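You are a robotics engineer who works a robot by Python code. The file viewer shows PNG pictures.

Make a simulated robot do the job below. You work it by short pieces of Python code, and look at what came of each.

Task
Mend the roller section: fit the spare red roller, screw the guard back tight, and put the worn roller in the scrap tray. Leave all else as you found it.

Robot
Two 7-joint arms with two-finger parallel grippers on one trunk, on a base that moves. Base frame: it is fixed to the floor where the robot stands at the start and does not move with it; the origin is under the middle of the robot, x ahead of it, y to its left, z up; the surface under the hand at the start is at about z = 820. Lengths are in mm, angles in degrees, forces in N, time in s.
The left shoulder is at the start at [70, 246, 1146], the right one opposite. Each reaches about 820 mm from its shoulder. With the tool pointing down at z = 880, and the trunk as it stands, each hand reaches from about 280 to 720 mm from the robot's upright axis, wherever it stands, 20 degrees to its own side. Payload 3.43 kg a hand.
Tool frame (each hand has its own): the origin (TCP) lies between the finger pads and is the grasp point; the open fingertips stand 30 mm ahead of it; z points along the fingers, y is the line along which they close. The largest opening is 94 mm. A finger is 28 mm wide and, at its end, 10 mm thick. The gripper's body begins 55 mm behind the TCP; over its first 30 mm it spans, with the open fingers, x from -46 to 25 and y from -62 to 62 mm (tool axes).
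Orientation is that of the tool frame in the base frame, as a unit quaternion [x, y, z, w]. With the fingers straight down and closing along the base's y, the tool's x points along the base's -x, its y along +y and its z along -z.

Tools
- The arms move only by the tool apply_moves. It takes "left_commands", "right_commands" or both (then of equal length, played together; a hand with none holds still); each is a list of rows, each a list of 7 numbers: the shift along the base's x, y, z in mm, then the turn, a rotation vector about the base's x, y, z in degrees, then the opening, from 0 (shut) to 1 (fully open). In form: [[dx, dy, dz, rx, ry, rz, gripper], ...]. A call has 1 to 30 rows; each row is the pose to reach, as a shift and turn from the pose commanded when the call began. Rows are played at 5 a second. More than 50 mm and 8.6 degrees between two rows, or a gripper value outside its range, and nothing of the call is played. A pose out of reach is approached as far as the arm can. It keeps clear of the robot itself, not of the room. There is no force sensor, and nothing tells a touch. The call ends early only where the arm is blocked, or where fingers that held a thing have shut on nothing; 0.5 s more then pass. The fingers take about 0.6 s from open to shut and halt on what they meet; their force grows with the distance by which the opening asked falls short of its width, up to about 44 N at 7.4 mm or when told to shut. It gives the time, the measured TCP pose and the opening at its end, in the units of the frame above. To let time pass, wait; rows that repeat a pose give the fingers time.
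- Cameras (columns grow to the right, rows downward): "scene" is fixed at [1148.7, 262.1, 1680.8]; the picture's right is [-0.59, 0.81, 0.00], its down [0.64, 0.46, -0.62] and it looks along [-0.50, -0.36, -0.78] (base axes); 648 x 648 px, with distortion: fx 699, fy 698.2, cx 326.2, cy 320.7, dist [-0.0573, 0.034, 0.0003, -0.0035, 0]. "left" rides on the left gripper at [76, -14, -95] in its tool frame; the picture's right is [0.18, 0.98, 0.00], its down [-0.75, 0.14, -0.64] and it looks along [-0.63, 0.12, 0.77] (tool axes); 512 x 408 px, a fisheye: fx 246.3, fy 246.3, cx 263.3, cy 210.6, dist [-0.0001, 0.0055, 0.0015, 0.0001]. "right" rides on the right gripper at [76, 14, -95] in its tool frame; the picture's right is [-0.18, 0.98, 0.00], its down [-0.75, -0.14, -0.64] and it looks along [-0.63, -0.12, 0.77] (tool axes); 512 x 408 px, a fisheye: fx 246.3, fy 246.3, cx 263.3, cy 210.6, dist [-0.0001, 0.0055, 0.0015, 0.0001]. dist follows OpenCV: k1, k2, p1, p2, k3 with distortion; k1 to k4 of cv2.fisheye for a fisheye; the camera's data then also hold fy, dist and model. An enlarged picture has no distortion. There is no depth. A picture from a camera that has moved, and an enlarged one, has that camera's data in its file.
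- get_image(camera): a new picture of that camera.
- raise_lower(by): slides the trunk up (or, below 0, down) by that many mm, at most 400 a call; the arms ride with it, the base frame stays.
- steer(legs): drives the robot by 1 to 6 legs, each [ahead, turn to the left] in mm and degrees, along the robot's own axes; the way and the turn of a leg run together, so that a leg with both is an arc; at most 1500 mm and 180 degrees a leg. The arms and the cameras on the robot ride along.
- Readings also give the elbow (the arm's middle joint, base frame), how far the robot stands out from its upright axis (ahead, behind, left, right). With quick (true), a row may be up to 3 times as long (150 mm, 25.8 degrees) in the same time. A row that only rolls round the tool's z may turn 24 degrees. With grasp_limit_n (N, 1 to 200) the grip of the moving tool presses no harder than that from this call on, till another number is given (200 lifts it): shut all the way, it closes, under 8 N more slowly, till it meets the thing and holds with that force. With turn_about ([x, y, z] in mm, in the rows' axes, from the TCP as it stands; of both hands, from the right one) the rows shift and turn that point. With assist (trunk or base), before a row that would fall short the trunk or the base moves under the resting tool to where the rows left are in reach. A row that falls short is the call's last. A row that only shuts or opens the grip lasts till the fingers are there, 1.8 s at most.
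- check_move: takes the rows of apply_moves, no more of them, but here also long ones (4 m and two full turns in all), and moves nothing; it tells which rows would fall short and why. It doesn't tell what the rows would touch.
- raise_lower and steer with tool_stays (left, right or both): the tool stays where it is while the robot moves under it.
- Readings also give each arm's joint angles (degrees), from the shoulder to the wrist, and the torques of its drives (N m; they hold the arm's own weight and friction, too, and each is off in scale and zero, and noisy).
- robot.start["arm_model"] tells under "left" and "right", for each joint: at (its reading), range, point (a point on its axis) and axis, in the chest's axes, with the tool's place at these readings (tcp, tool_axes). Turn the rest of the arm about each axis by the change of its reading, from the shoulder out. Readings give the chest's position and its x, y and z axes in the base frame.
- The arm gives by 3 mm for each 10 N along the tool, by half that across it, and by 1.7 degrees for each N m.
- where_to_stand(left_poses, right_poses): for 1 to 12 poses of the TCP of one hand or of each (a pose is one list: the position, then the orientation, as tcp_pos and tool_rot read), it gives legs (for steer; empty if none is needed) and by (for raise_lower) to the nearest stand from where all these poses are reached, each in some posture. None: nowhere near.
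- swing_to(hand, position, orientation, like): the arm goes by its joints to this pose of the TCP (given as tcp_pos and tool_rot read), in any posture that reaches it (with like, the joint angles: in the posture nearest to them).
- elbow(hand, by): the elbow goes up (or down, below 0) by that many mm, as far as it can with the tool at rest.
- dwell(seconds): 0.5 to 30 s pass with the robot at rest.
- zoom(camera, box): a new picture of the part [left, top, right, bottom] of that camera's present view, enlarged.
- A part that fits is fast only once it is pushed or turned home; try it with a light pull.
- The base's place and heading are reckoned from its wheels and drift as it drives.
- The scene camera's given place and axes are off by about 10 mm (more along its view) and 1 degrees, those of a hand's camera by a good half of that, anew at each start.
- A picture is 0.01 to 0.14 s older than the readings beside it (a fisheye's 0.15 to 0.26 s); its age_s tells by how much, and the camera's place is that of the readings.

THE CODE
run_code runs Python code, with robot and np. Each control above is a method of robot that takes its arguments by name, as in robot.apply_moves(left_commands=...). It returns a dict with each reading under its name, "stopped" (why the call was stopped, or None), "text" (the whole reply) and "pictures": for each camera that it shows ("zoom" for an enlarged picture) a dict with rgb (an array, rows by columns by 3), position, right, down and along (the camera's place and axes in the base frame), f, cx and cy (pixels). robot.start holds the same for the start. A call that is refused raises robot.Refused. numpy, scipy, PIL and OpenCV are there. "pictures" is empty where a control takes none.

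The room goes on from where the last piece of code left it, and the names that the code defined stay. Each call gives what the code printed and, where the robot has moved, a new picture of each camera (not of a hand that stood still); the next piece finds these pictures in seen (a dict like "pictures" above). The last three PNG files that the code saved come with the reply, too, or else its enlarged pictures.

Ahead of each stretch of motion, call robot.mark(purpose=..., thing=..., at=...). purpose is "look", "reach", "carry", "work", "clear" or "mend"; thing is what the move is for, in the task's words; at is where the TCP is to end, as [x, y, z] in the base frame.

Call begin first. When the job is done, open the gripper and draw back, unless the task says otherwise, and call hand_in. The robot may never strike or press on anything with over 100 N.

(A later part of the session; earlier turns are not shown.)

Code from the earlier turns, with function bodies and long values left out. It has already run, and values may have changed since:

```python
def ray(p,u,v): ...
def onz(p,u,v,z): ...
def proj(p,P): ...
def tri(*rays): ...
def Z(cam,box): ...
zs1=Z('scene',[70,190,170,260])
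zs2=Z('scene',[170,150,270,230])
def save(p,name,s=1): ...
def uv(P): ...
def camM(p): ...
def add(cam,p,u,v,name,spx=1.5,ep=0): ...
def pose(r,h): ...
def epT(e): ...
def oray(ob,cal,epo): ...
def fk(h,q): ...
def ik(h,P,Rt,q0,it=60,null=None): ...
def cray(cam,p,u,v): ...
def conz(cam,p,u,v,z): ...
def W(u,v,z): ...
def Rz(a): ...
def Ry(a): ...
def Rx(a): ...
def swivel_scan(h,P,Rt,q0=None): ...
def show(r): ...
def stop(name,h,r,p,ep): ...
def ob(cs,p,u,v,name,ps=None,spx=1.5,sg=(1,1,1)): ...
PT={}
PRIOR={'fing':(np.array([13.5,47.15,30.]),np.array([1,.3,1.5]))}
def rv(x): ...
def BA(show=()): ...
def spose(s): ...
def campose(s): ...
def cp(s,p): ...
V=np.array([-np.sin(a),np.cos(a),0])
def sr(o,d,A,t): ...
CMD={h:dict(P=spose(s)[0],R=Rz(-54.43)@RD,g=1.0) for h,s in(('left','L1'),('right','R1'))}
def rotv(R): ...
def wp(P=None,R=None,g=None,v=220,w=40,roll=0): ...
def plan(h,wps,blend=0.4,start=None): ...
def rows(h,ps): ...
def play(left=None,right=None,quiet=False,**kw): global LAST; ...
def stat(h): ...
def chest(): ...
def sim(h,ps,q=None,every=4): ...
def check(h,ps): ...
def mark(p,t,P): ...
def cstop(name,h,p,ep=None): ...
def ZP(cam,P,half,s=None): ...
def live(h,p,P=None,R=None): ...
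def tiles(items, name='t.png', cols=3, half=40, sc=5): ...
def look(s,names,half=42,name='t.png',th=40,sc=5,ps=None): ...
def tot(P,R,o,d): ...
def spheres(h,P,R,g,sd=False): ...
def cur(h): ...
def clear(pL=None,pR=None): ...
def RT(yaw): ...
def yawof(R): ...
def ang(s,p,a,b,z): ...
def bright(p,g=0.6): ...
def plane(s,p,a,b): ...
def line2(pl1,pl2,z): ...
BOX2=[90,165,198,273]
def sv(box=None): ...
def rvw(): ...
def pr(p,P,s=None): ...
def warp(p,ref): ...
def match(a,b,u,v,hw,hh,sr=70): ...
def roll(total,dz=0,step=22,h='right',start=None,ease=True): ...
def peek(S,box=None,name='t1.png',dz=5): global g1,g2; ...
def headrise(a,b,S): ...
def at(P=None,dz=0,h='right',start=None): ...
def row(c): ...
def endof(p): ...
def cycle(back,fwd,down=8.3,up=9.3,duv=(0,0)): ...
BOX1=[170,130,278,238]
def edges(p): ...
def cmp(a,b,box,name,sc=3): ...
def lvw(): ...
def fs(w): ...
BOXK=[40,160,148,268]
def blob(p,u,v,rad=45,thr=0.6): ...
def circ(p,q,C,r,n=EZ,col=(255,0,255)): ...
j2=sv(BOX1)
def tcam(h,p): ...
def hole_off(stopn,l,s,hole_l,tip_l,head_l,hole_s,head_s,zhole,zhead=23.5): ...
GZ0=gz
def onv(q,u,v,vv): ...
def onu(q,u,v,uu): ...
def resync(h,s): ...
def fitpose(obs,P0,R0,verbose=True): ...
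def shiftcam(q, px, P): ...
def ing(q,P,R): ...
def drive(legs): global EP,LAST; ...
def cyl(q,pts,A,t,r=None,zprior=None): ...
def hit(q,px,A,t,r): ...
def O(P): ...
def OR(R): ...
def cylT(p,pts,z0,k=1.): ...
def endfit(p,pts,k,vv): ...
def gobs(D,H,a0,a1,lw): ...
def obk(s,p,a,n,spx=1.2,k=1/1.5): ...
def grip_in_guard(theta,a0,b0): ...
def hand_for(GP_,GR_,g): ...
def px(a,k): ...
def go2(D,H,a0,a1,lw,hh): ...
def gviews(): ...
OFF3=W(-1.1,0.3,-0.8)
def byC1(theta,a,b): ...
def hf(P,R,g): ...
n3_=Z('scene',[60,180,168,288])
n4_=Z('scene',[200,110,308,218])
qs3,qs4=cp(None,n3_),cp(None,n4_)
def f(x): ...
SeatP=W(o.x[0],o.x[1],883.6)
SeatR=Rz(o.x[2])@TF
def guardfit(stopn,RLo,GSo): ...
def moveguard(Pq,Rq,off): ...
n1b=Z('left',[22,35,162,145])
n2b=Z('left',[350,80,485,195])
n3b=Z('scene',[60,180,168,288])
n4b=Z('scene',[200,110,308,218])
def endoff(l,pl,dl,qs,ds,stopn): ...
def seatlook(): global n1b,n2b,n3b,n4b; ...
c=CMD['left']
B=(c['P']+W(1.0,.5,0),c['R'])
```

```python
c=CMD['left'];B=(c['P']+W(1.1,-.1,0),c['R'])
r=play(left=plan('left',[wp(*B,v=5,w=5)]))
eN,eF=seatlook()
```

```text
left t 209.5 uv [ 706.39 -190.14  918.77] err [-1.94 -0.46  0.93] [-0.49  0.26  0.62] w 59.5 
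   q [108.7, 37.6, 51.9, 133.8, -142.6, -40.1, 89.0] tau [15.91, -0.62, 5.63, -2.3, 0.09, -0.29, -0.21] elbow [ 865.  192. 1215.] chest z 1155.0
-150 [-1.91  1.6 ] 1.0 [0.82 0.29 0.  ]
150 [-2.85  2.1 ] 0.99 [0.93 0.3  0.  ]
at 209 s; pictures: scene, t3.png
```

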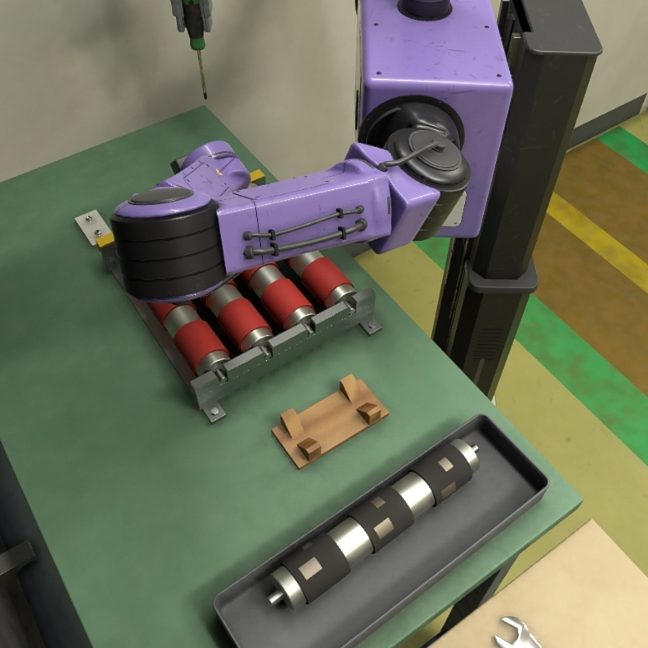

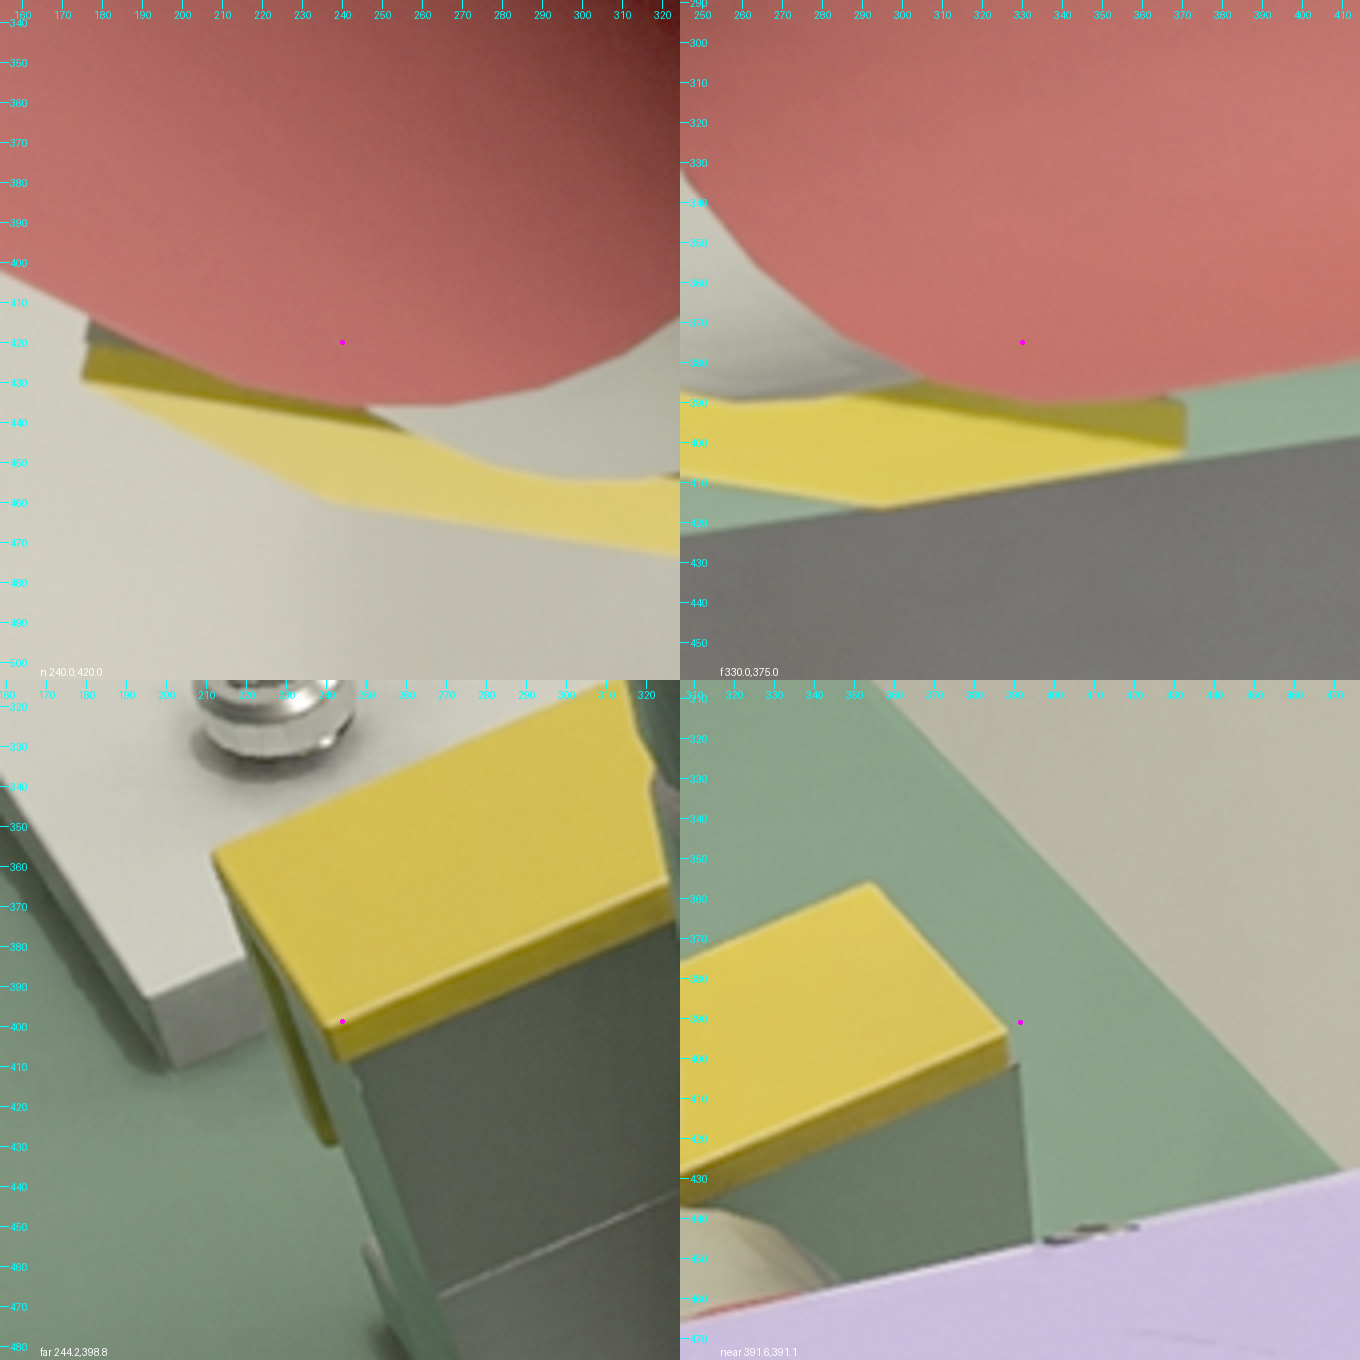

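```python
c=CMD['left'];B=(c['P']+W(-1.0,-.1,0),c['R'])
r=play(left=plan('left',[wp(*B,v=4,w=5)]))
eN,eF=seatlook()
```

```text
left t 210.5 uv [ 705.39 -190.24  918.77] err [-1.42  0.43 -0.87] [-0.42  0.35  0.58] w 59.5 
   q [108.7, 37.4, 52.1, 133.8, -142.3, -40.5, 89.2] tau [18.1, -1.51, 7.13, -1.26, -0.08, 0.02, -0.21] elbow [ 862.  193. 1216.] chest z 1154.5
-150 [-0.61  0.9 ] 1.0 [0.35 0.24 0.  ]
150 [-0.93  1.51] 0.99 [0.42 0.38 0.  ]
at 210 s; pictures: scene, t3.png
```

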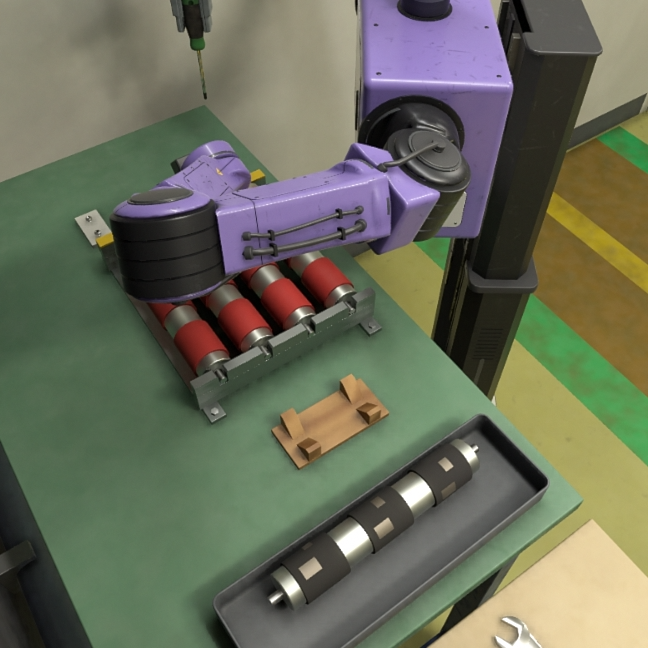

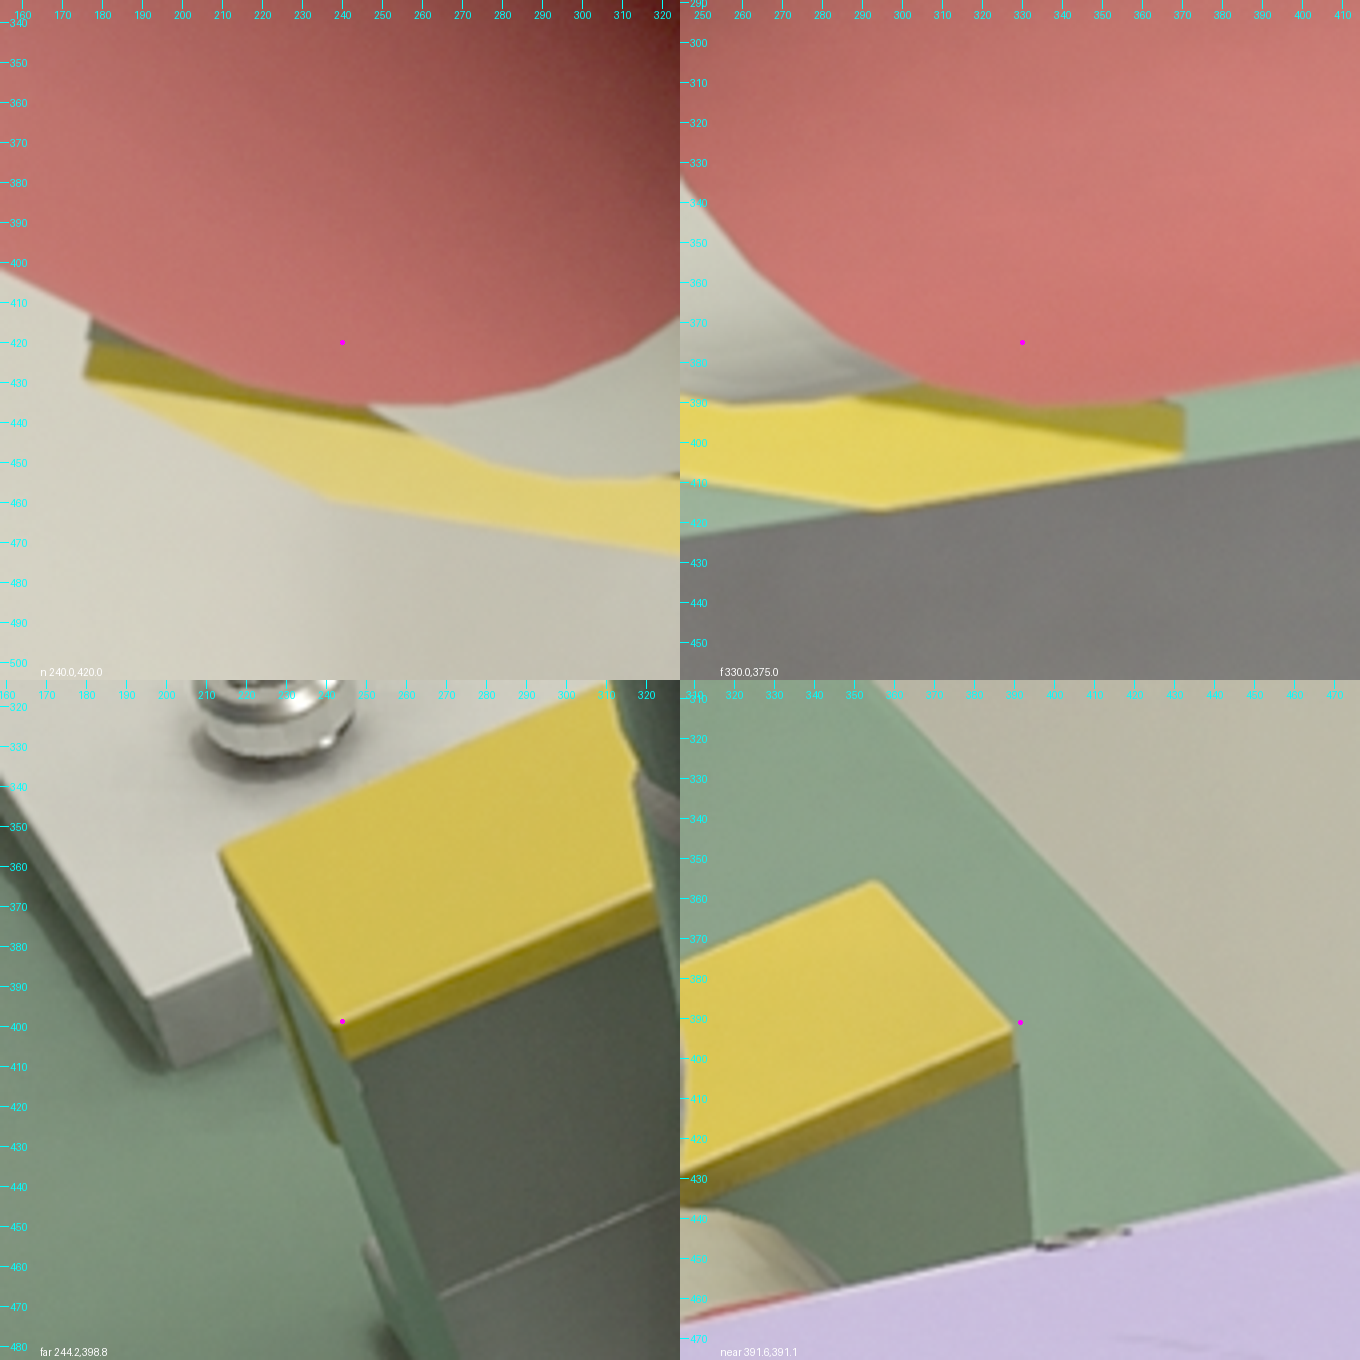

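```python
c=CMD['left'];qk=cp(None,n3b);zk=PT['hL'][2]+6.3
zk_=Z('scene',BOXK)
RS3=OR(RT(-106));T=O(PT['hL']*[1,1,0]+[0,0,874])-OFF3*[1,1,0]
p=[(c['P'],c['R'],0.76)]+plan('left',[wp(c['P']+W(0,8,30),v=70),wp(c['P']+W(25,-5,55),rv(.4*rotv(RS3@c['R'].T))@c['R'],.6,v=150,w=35),wp(T+[0,0,75],RS3,0.27,v=170,w=35),wp(T,v=110)],start=dict(c,g=.76))
sim('left',p,every=20);clear(p)
mark("clear","guard",c['P']+W(0,8,30));r=play(left=p[:1],quiet=True)
mark("reach","near guard screw",T-[0,0,16]);r=play(left=p[1:])
n1=lvw();n2=sv(BOXK);cstop('L33','left',n1);n5=Z('left',[35,10,125,100]);n6=Z('left',[215,0,315,100])
tiles([(bright(n1),255,290,'l'),(bright(n2),*pr(n2,PT['hL']+[0,0,8]),'s')],'t1.png',cols=3,half=90,sc=4)
save(bright(n5),'t2.png');save(bright(n6),'t3.png')
```

```text
0 [ 109.   37.   52.  133. -142.  -39.   88.] 0.0 elbow [ 861.  192. 1218.] wrist [ 704.  -52. 1049.]
15 [105.  -1.  48.  66. -35. -72.   0.] 0.0 elbow [ 794.   18. 1211.] wrist [ 837. -281. 1064.]
hand gap [206, 207, 209, 212, 206, 193, 180, 167, 153, 147, 150, 157, 163, 170, 177, 180]
left t 214.5 uv [ 836.67 -281.07  874.  ] err [-1.6   0.84 -0.8 ] [-0.16 -0.17  0.39] w 25.6 
   q [105.5, -0.3, 47.8, 66.6, -35.3, -71.2, 0.9] tau [25.88, 0.5, 6.36, -8.3, 0.01, -0.04, -0.24] elbow [ 796.   20. 1212.] chest z 1154.8
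L33 meas-cmd [-1.87  0.75 -0.53] [-0.2  -0.18  0.42]
at 215 s; pictures: scene, left, t1.png, t2.png, t3.png
```

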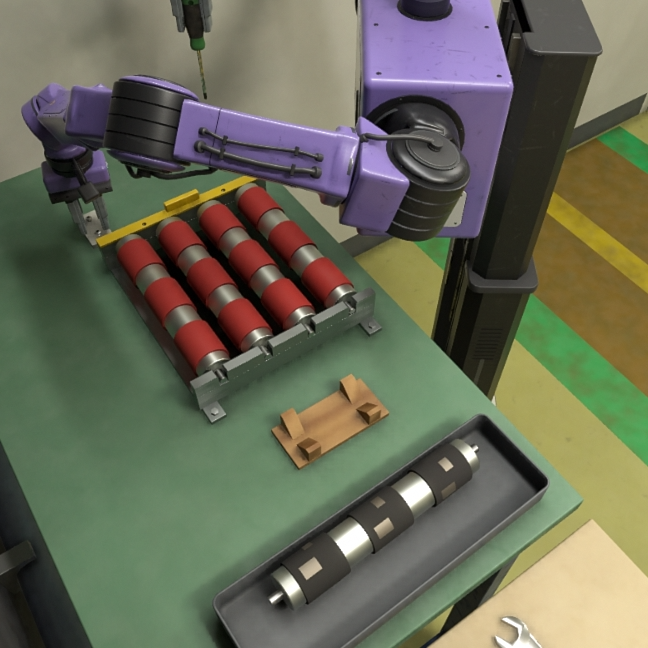

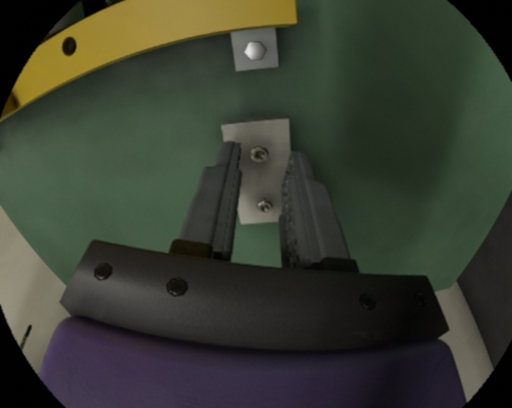

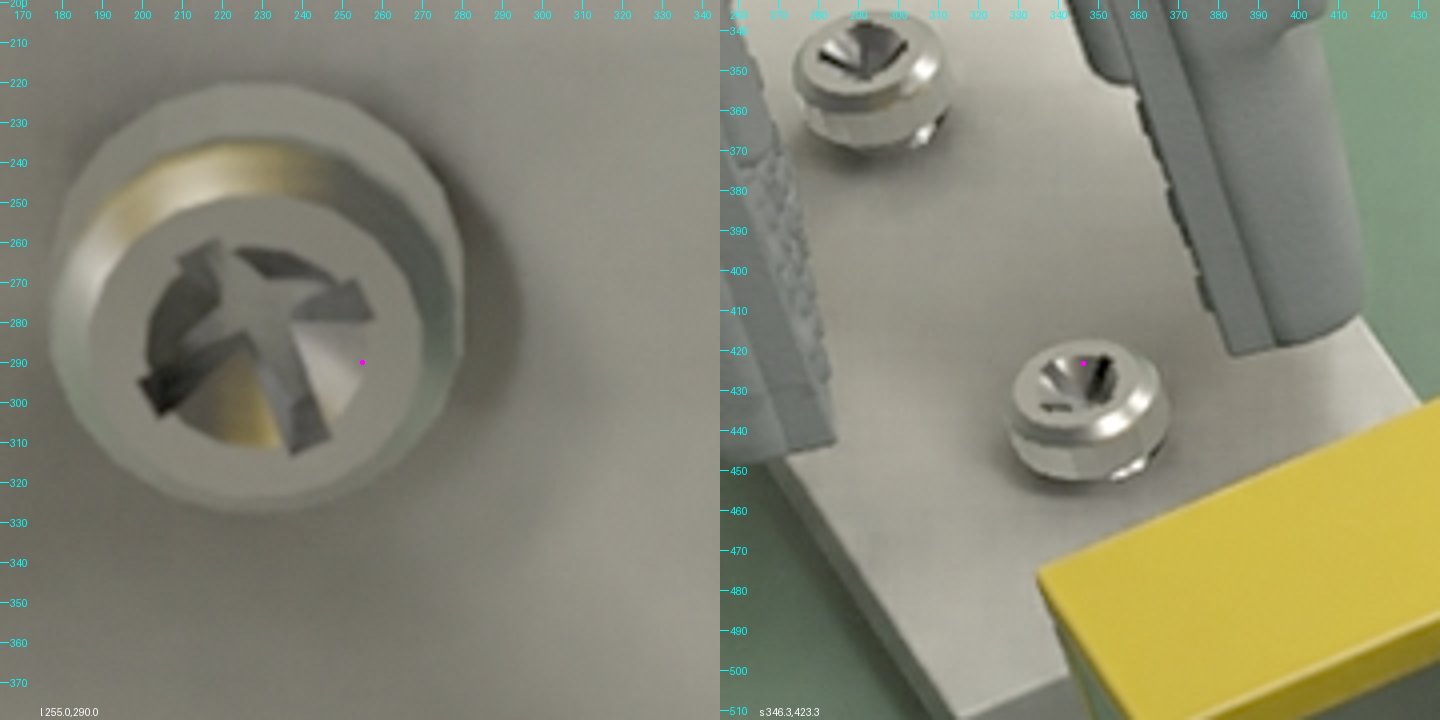

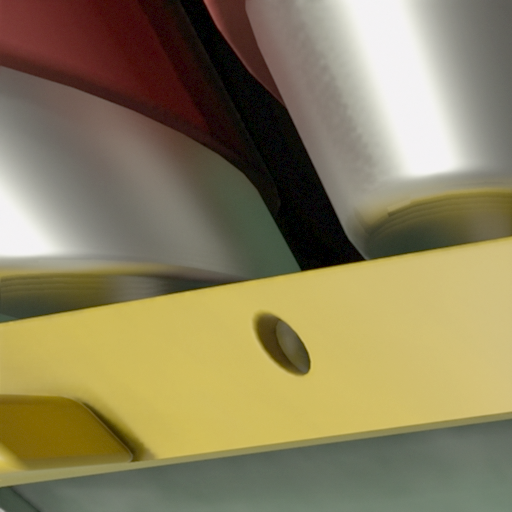

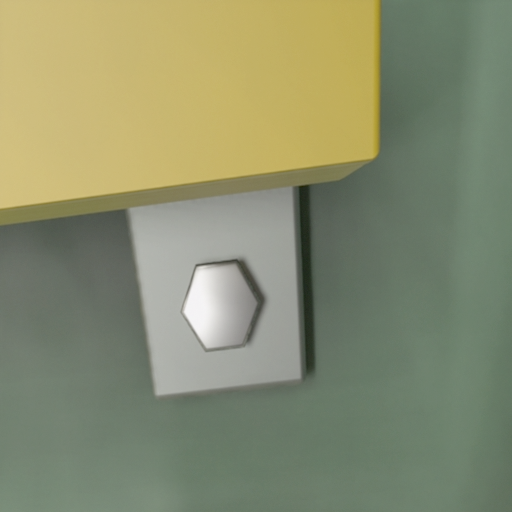

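```python
gzn=Z('scene',[130,150,238,258]);print(match(GZ0,gzn,87,443,20,16,10),match(GZ0,gzn,557,241,20,16,10))
ob('L33',n1,228.3,286.3,'ps1',spx=1);ob(None,n2,345,428.3,'ps1',spx=.7);ob('L33',n6,221,306,'bFR',spx=1.5)
ob(None,n2,284.5,442.8,'fing','L33',1.5,(1,fs(26.5),1));ob(None,n2,383.3,421.5,'fing','L33',1.5,(1,-fs(26.5),1))
n7=Z('left',[215,100,300,185]);n8=Z('left',[220,160,305,245])
PRIOR['ps1']=(PT['hL']+[0,0,6.2],np.array([5,5,.5]))
BA(['ps1','hL'])
P,R=spose('L33');print(R.T@(PT['ps1']-P),R.T@(PT['hL']-P),uv(O(P)-CMD['left']['P']))
tiles([(bright(n7),*pr(n7,PT['kNL'],'L33'),'kNL'),(bright(n7),*pr(n7,PT['kFL'],'L33'),'kFL'),(bright(n8),*pr(n8,PT['hR']+[0,0,6],'L33'),'hR')],'t1.png',half=50,sc=4)
```

```text
(array([0.02, 1.83]), 0.98) (array([0.31, 1.86]), 0.97)
  res None fing L9 0.84 0.29
  res None fing L9 0.89 0.29
  res None fing L18 0.88 0.39
cost 86.3 {'scene': array([-0.44, -0.27, -0.74, 13.46, 14.  ,  3.42]), 'left': array([-0.25, -0.53,  0.56,  1.54,  2.58,  8.66]), 'right': array([ 0.29, -0.67, -0.65,  5.04,  4.13, -1.48])} {0: array([5.94, 2.36, 1.04]), 1: array([0., 0., 0.]), 2: array([-0.4 ,  0.02, -0.83]), 3: array([-2.4 ,  1.31,  0.35])}
ps1 [ 699.3  -531.98  832.22] [ 833.6  -277.76  832.22] sd [0.42 0.56 0.48]
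hL [ 698.32 -532.31  825.37] [ 832.77 -278.39  825.37] sd [0.3  0.32 0.61]
[ 2.21 -1.93 41.36] [ 1.4  -2.58 48.2 ] [-0.44 -0.71 -0.41]
at 215 s; pictures: t1.png
```

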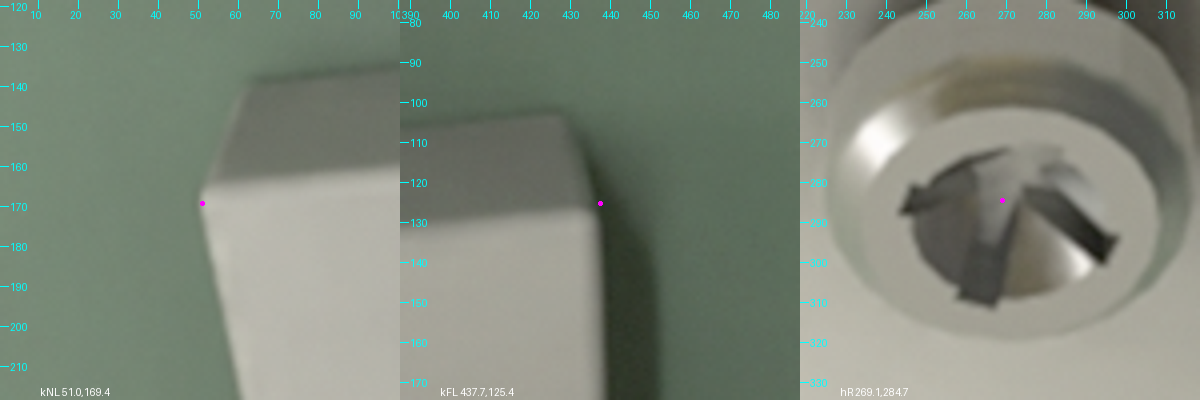

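```python
c=CMD['left'];K1=c['P']+c['R']@[2.1,-2.2,15.6]
r=play(left=plan('left',[wp(K1,v=40)])+[(K1,RS3,0.0)],grasp_limit_n=20)
assert 8<r['left_gripper_width']<12
T=O(PT['s1']*[1,1,0]+[0,0,883.6+40+5])+W(.3,.7,0)
mark("carry","near guard screw",T-[0,0,10])
p=plan('left',[wp(K1+[0,0,12],v=30),wp(K1+[0,0,85],v=150),wp(T+W(15,-20,25),v=180),wp(T+[0,0,15],v=100),wp(T,v=50)]);clear(p)
r=play(left=p)
m1=lvw();m2=sv(BOX1);cstop('L34','left',m1)
tiles([(bright(m1),248,345,'l'),(bright(m2),*pr(m2,PT['s1']+[0,0,5]),'s')],'t1.png',cols=2,half=100,sc=4)
```

```text
left t 216.7 uv [ 835.15 -278.44  858.4 ] err [-3.21  1.48 -0.3 ] [-0.16 -0.17  0.49] w 9.6 
   q [104.2, -0.6, 46.7, 66.7, -36.3, -69.2, 0.7] tau [23.77, 0.03, 5.27, -7.78, 0.0, 0.02, -0.18] elbow [ 795.   16. 1205.] chest z 1154.8
hand gap [186, 184, 178, 168, 157, 138, 113, 92, 73, 60, 57, 65, 73, 77, 78]
left t 220.1 uv [ 633.18 -193.98  928.6 ] err [-2.22  1.67 -3.  ] [-0.16 -0.17  0.49] w 9.6 
   q [131.0, -2.3, 53.6, 111.8, -39.3, -55.1, 30.0] tau [16.91, 4.94, 5.66, -8.04, -0.01, 0.02, -0.23] elbow [ 745.   42. 1328.] chest z 1155.1
L34 meas-cmd [-2.08  0.83 -2.89] [-0.18 -0.14  0.46]
at 220 s; pictures: scene, left, t1.png
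```

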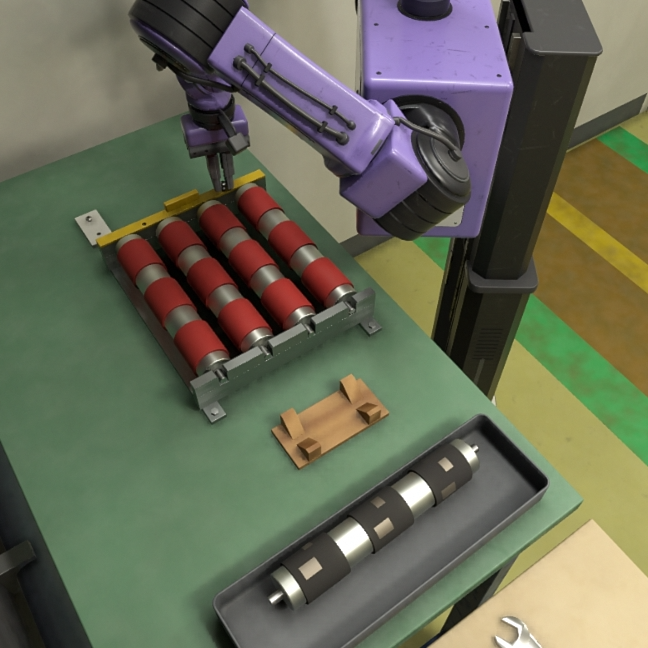

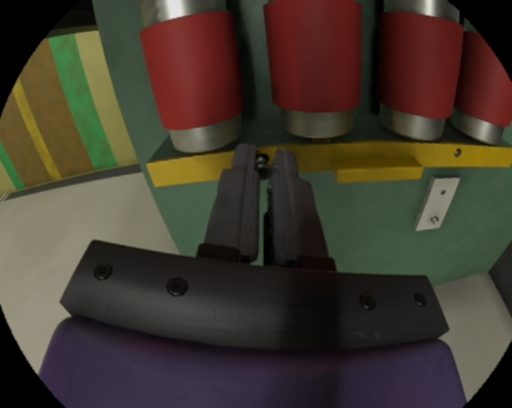

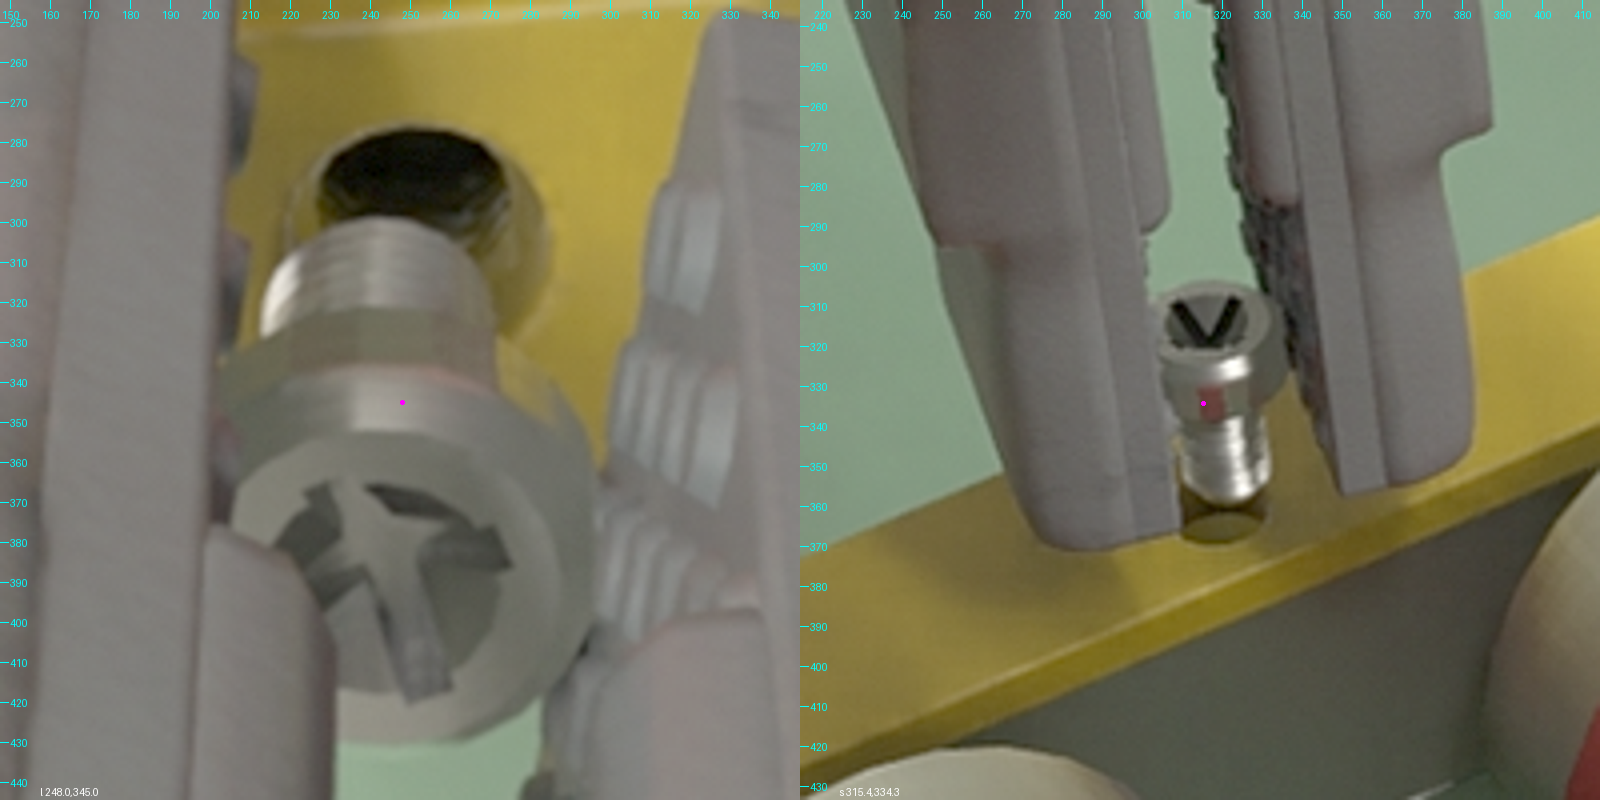

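```python
H_,tip=hole_off('L34',m1,m2,(252,305.5),(241.5,324.5),(244,391.5),(318.7,360.7),(316.5,314),883.6,25.3)
c=CMD['left'];d=H_-tip;assert abs(d[0])<2 and abs(d[1])<2
d[0]-=.3
I1=c['P']+c['R']@[d[0],d[1],H_[2]-25.3-9.2]
r=play(left=plan('left',[wp(c['P']+c['R']@[d[0],d[1],1],v=6),wp(I1,v=10)]))
m1b=lvw();m2b=sv(BOX1)
print('screw in hand',match(m1,m1b,245,390,35,35,15))
tiles([(bright(m1b),248,345,'l'),(bright(m2b),*pr(m2,PT['s1']+[0,0,5]),'s'),(bright(j2),*pr(m2,PT['s1']+[0,0,5]),'when taken out')],'t1.png',cols=3,half=60,sc=4)
```

```text
z0 42.11 hole [ 0.2   0.94 41.91] tip [ 0.29 -0.19 37.3 ] head [-0.35  0.22 25.3 ] res [-2.81 -0.86 -0.28]
left t 221.6 uv [ 634.16 -194.67  921.19] err [-1.15 -0.22 -0.49] [-0.16 -0.17  0.49] w 9.6 
   q [130.3, -2.9, 53.0, 111.2, -39.9, -54.4, 29.8] tau [17.77, 4.87, 5.53, -7.7, 0.0, 0.05, -0.19] elbow [ 742.   41. 1326.] chest z 1155.1
screw in hand (array([ 0.02, -0.  ]), 0.99)
at 222 s; pictures: scene, left, t1.png
```

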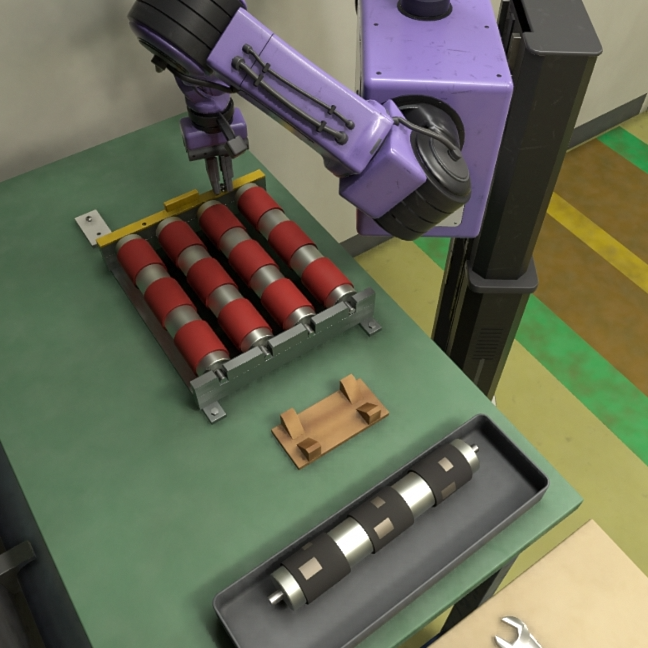

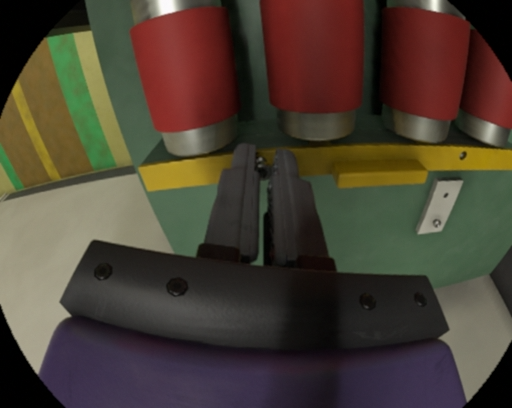

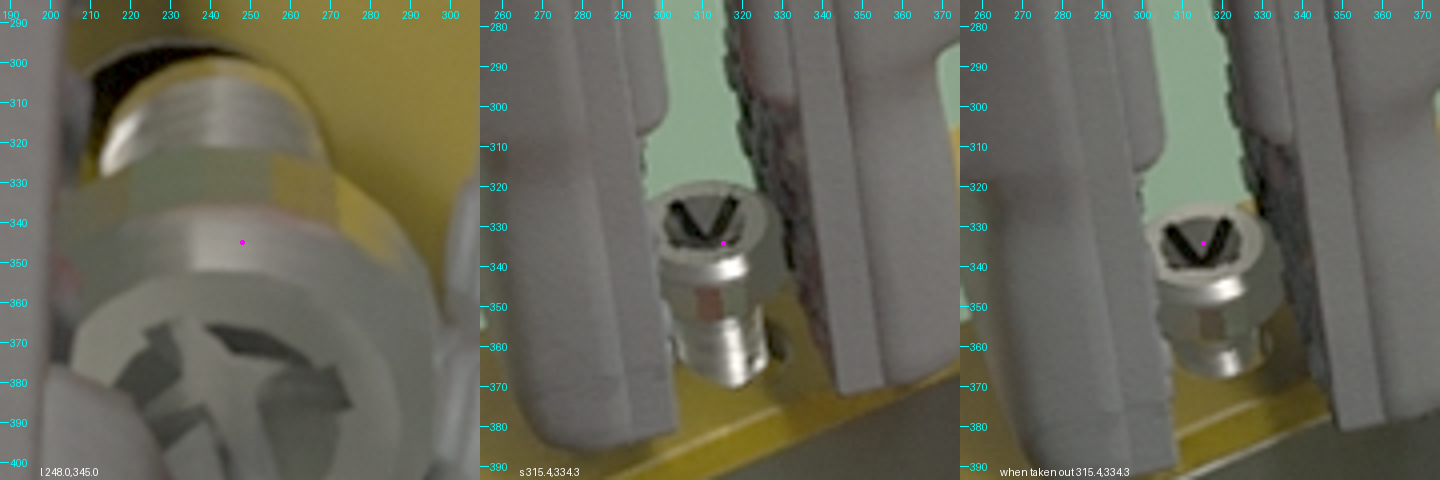

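```python
c=CMD['left'];I1=c['P']+c['R']@[-.4,-.8,3.0]
r=play(left=plan('left',[wp(c['P']+c['R']@[-.4,-.8,.8],v=6),wp(I1,v=8)]))
m1b=lvw();m2b=sv(BOX1)
print('screw in hand',match(m1,m1b,245,390,35,35,15))
tiles([(bright(m1b),248,345,'l'),(bright(m2b),*pr(m2,PT['s1']+[0,0,5]),'s'),(bright(j2),*pr(m2,PT['s1']+[0,0,5]),'when taken out')],'t1.png',cols=3,half=60,sc=4)
```

```text
left t 222.8 uv [ 633.28 -194.83  918.19] err [-1.99  0.94 -0.69] [-0.32 -0.17  0.49] w 9.6 
   q [130.2, -3.2, 52.8, 111.2, -40.2, -53.9, 29.9] tau [17.76, 4.97, 4.12, -6.79, -0.07, -0.2, -0.16] elbow [ 745.   37. 1326.] chest z 1155.1
screw in hand (array([-0.5 ,  2.15]), 0.91)
at 223 s; pictures: scene, t1.png
```

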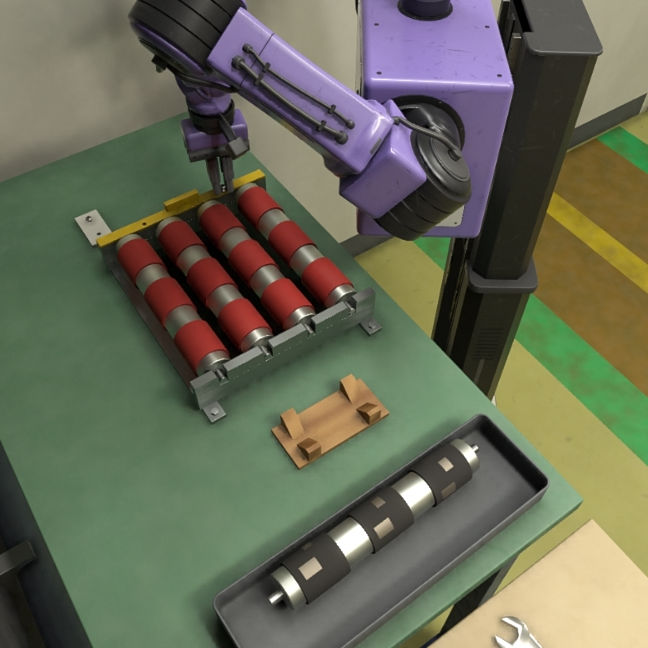

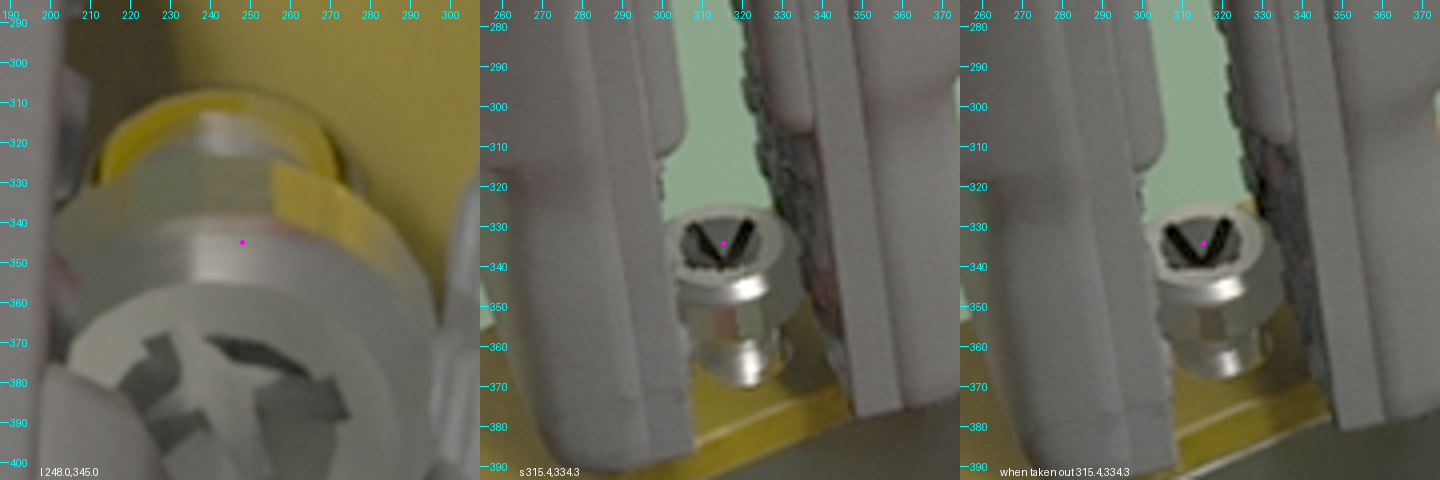

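```python
c=CMD['left'];T=K1+PT['hR']-PT['hL']+[0,0,15]
p=[(c['P'],c['R'],0.27)]+plan('left',[wp(c['P']+[0,0,18],v=70),wp(c['P']+W(15,-25,38),v=150),wp(T+[0,0,65],v=200),wp(T,v=100)],start=dict(c,g=.27));clear(p)
mark("clear","near guard screw",c['P']+[0,0,18]);r=play(left=p[:1],quiet=True)
mark("reach","far guard screw",T-[0,0,15]);r=play(left=p[1:])
n1=lvw();n2=sv(BOXK);n3=sv(BOX1);cstop('L35','left',n1);n4=ZP('left',PT['hL'],42)
tiles([(bright(n1),245,290,'l'),(bright(n2),*pr(n2,PT['hR']+[0,0,8]),'s'),(bright(n3),*pr(n3,PT['s1']+[0,0,5]),'s1'),(bright(n4),*pr(n4,PT['hL'],'L35'),'hL')],'t1.png',cols=2,half=70,sc=4)
```

```text
hand gap [82, 81, 73, 58, 48, 54, 71, 95, 124, 146, 156, 164, 170, 173]
left t 226.4 uv [ 835.02 -318.42  873.41] err [-0.97 -0.3  -0.01] [-0.24 -0.09  0.49] w 25.7 
   q [100.3, -7.4, 49.2, 52.1, -31.5, -77.3, -0.9] tau [26.32, 1.09, 5.01, -8.42, -0.03, -0.02, -0.26] elbow [ 774.  -11. 1183.] chest z 1153.8
L35 meas-cmd [-0.61  0.17  0.6 ] [-0.16 -0.06  0.51]
at 226 s; pictures: scene, left, t1.png
```

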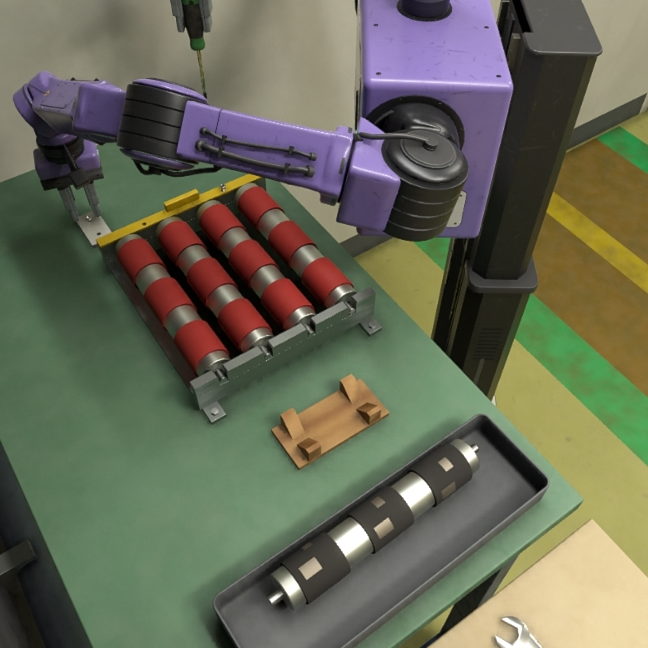

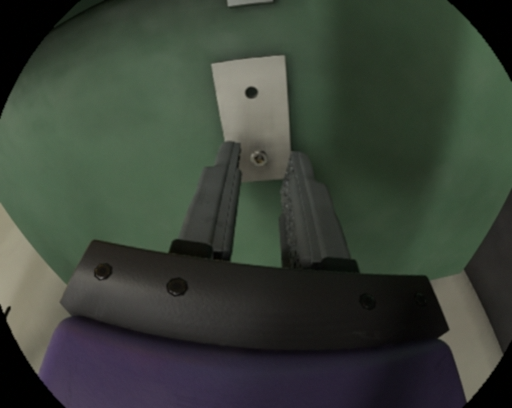

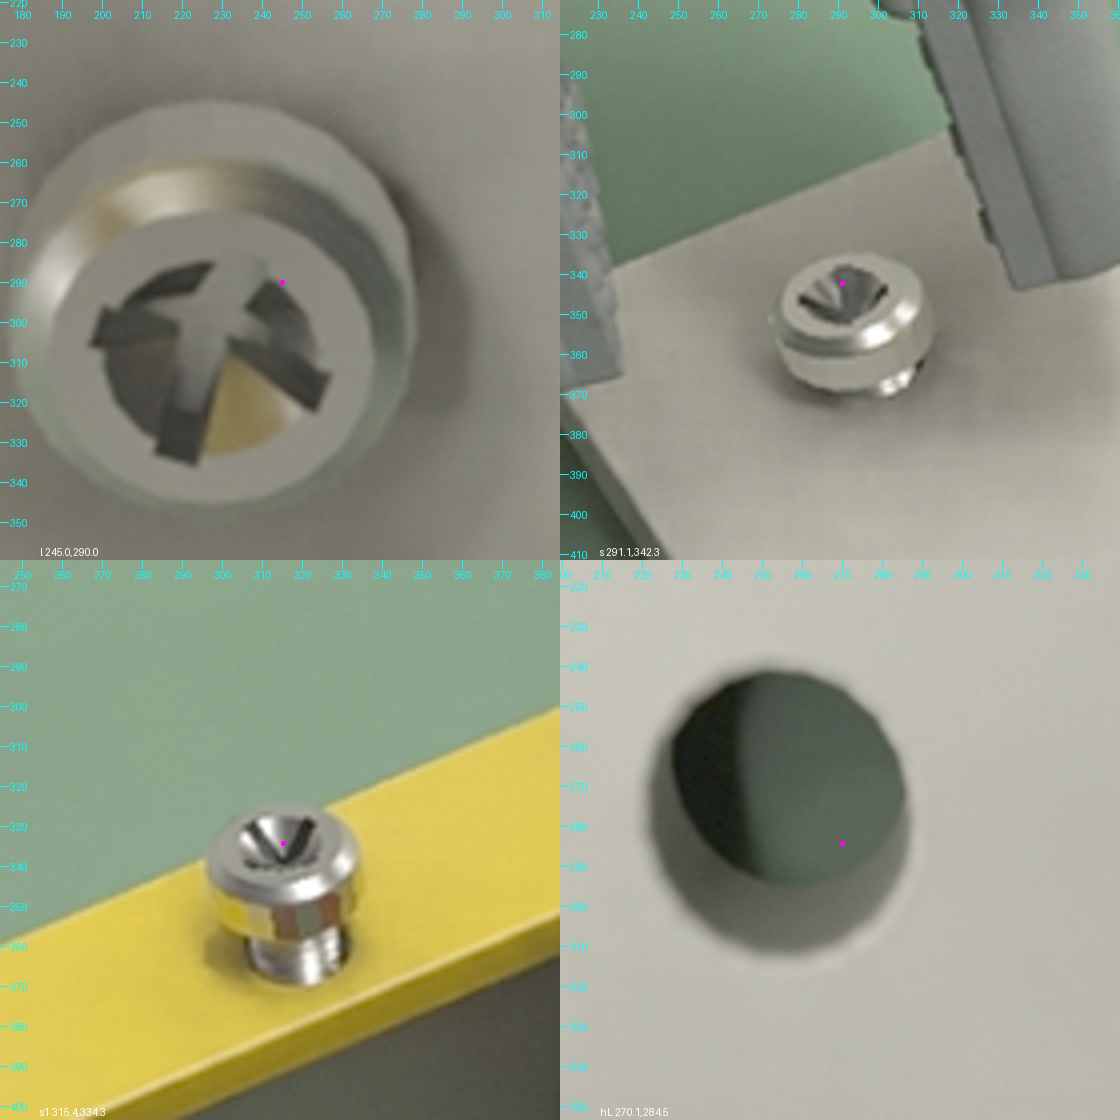

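```python
ob('L35',n1,226.8,309,'ps2',spx=1);ob(None,n2,291,345.3,'ps2',spx=.7);ob('L35',n4,254,276,'hL',spx=1.5)
ob(None,n2,236.3,365.3,'fing','L35',1.5,(1,fs(26.5),1));ob(None,n2,334.5,344,'fing','L35',1.5,(1,-fs(26.5),1))
PRIOR['ps2']=(PT['hR']+[0,0,6.3],np.array([5,5,.5]))
BA(['ps2','hR'])
P,R=spose('L35');d=R.T@(PT['ps2']-P);h=R.T@(PT['hR']-P);print(d,h,uv(O(P)-CMD['left']['P']))
c=CMD['left'];K2=c['P']+c['R']@[d[0],(d[1]+h[1])/2,h[2]-32.6];print(uv(K2));assert abs(K2[2]-858.4)<1.6
r=play(left=plan('left',[wp(K2,v=40)])+[(K2,RS3,0.0)],grasp_limit_n=20)
assert 8<r['left_gripper_width']<12
T=I1+PT['s2']-PT['s1']+[0,0,11.5]
mark("carry","far guard screw",T-[0,0,11.5])
p=plan('left',[wp(K2+[0,0,12],v=30),wp(K2+W(-5,10,85),v=150),wp(T+[0,0,18],v=160),wp(T,v=50)])
r=play(left=p)
m1=lvw();m2=sv(BOX2);cstop('L36','left',m1)
tiles([(bright(m1),248,345,'l'),(bright(m2),*pr(m2,PT['s2']+[0,0,5]),'s')],'t1.png',cols=2,half=100,sc=4)
```

```text
res None fing L9 0.78 0.29
  res None fing L9 0.85 0.29
cost 92.3 {'scene': array([-0.44, -0.27, -0.73, 13.27, 14.14,  3.87]), 'left': array([-0.26, -0.54,  0.56,  1.65,  2.32,  9.03]), 'right': array([ 0.3 , -0.69, -0.65,  5.07,  3.9 , -1.17])} {0: array([5.99, 2.3 , 1.04]), 1: array([0., 0., 0.]), 2: array([-0.38, -0.04, -0.79]), 3: array([-1.97,  0.59,  0.35])}
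ps2 [ 685.66 -569.69  832.12] [ 832.86 -317.85  832.12] sd [0.4  0.51 0.5 ]
hR [ 685.25 -570.08  825.04] [ 832.6  -318.34  825.04] sd [0.3  0.34 0.55]
[-0.42 -1.55 41.65] [-0.96 -1.69 48.74] [ 0.06 -0.26  0.36]
[ 833.34 -318.37  857.27]
left t 228.5 uv [ 833.34 -318.37  857.27] err [-2.5   0.99  1.33] [0.   0.   0.59] w 9.7 
   q [98.5, -8.3, 48.2, 50.9, -32.0, -75.9, -1.4] tau [23.58, -0.1, 4.0, -7.99, -0.05, -0.02, -0.21] elbow [ 769.  -13. 1176.] chest z 1154.3
left t 231.4 uv [ 777.29 -195.29  929.73] err [-2.89 -0.3  -2.33] [-0.08  0.08  0.59] w 9.7 
   q [124.0, 11.7, 46.8, 100.5, -39.4, -64.0, 12.1] tau [21.67, 0.53, 6.56, -8.23, 0.09, -0.06, -0.26] elbow [ 804.   86. 1297.] chest z 1154.4
L36 meas-cmd [-2.24  0.21 -1.62] [-0.1  -0.05  0.57]
at 231 s; pictures: scene, left, t1.png
```

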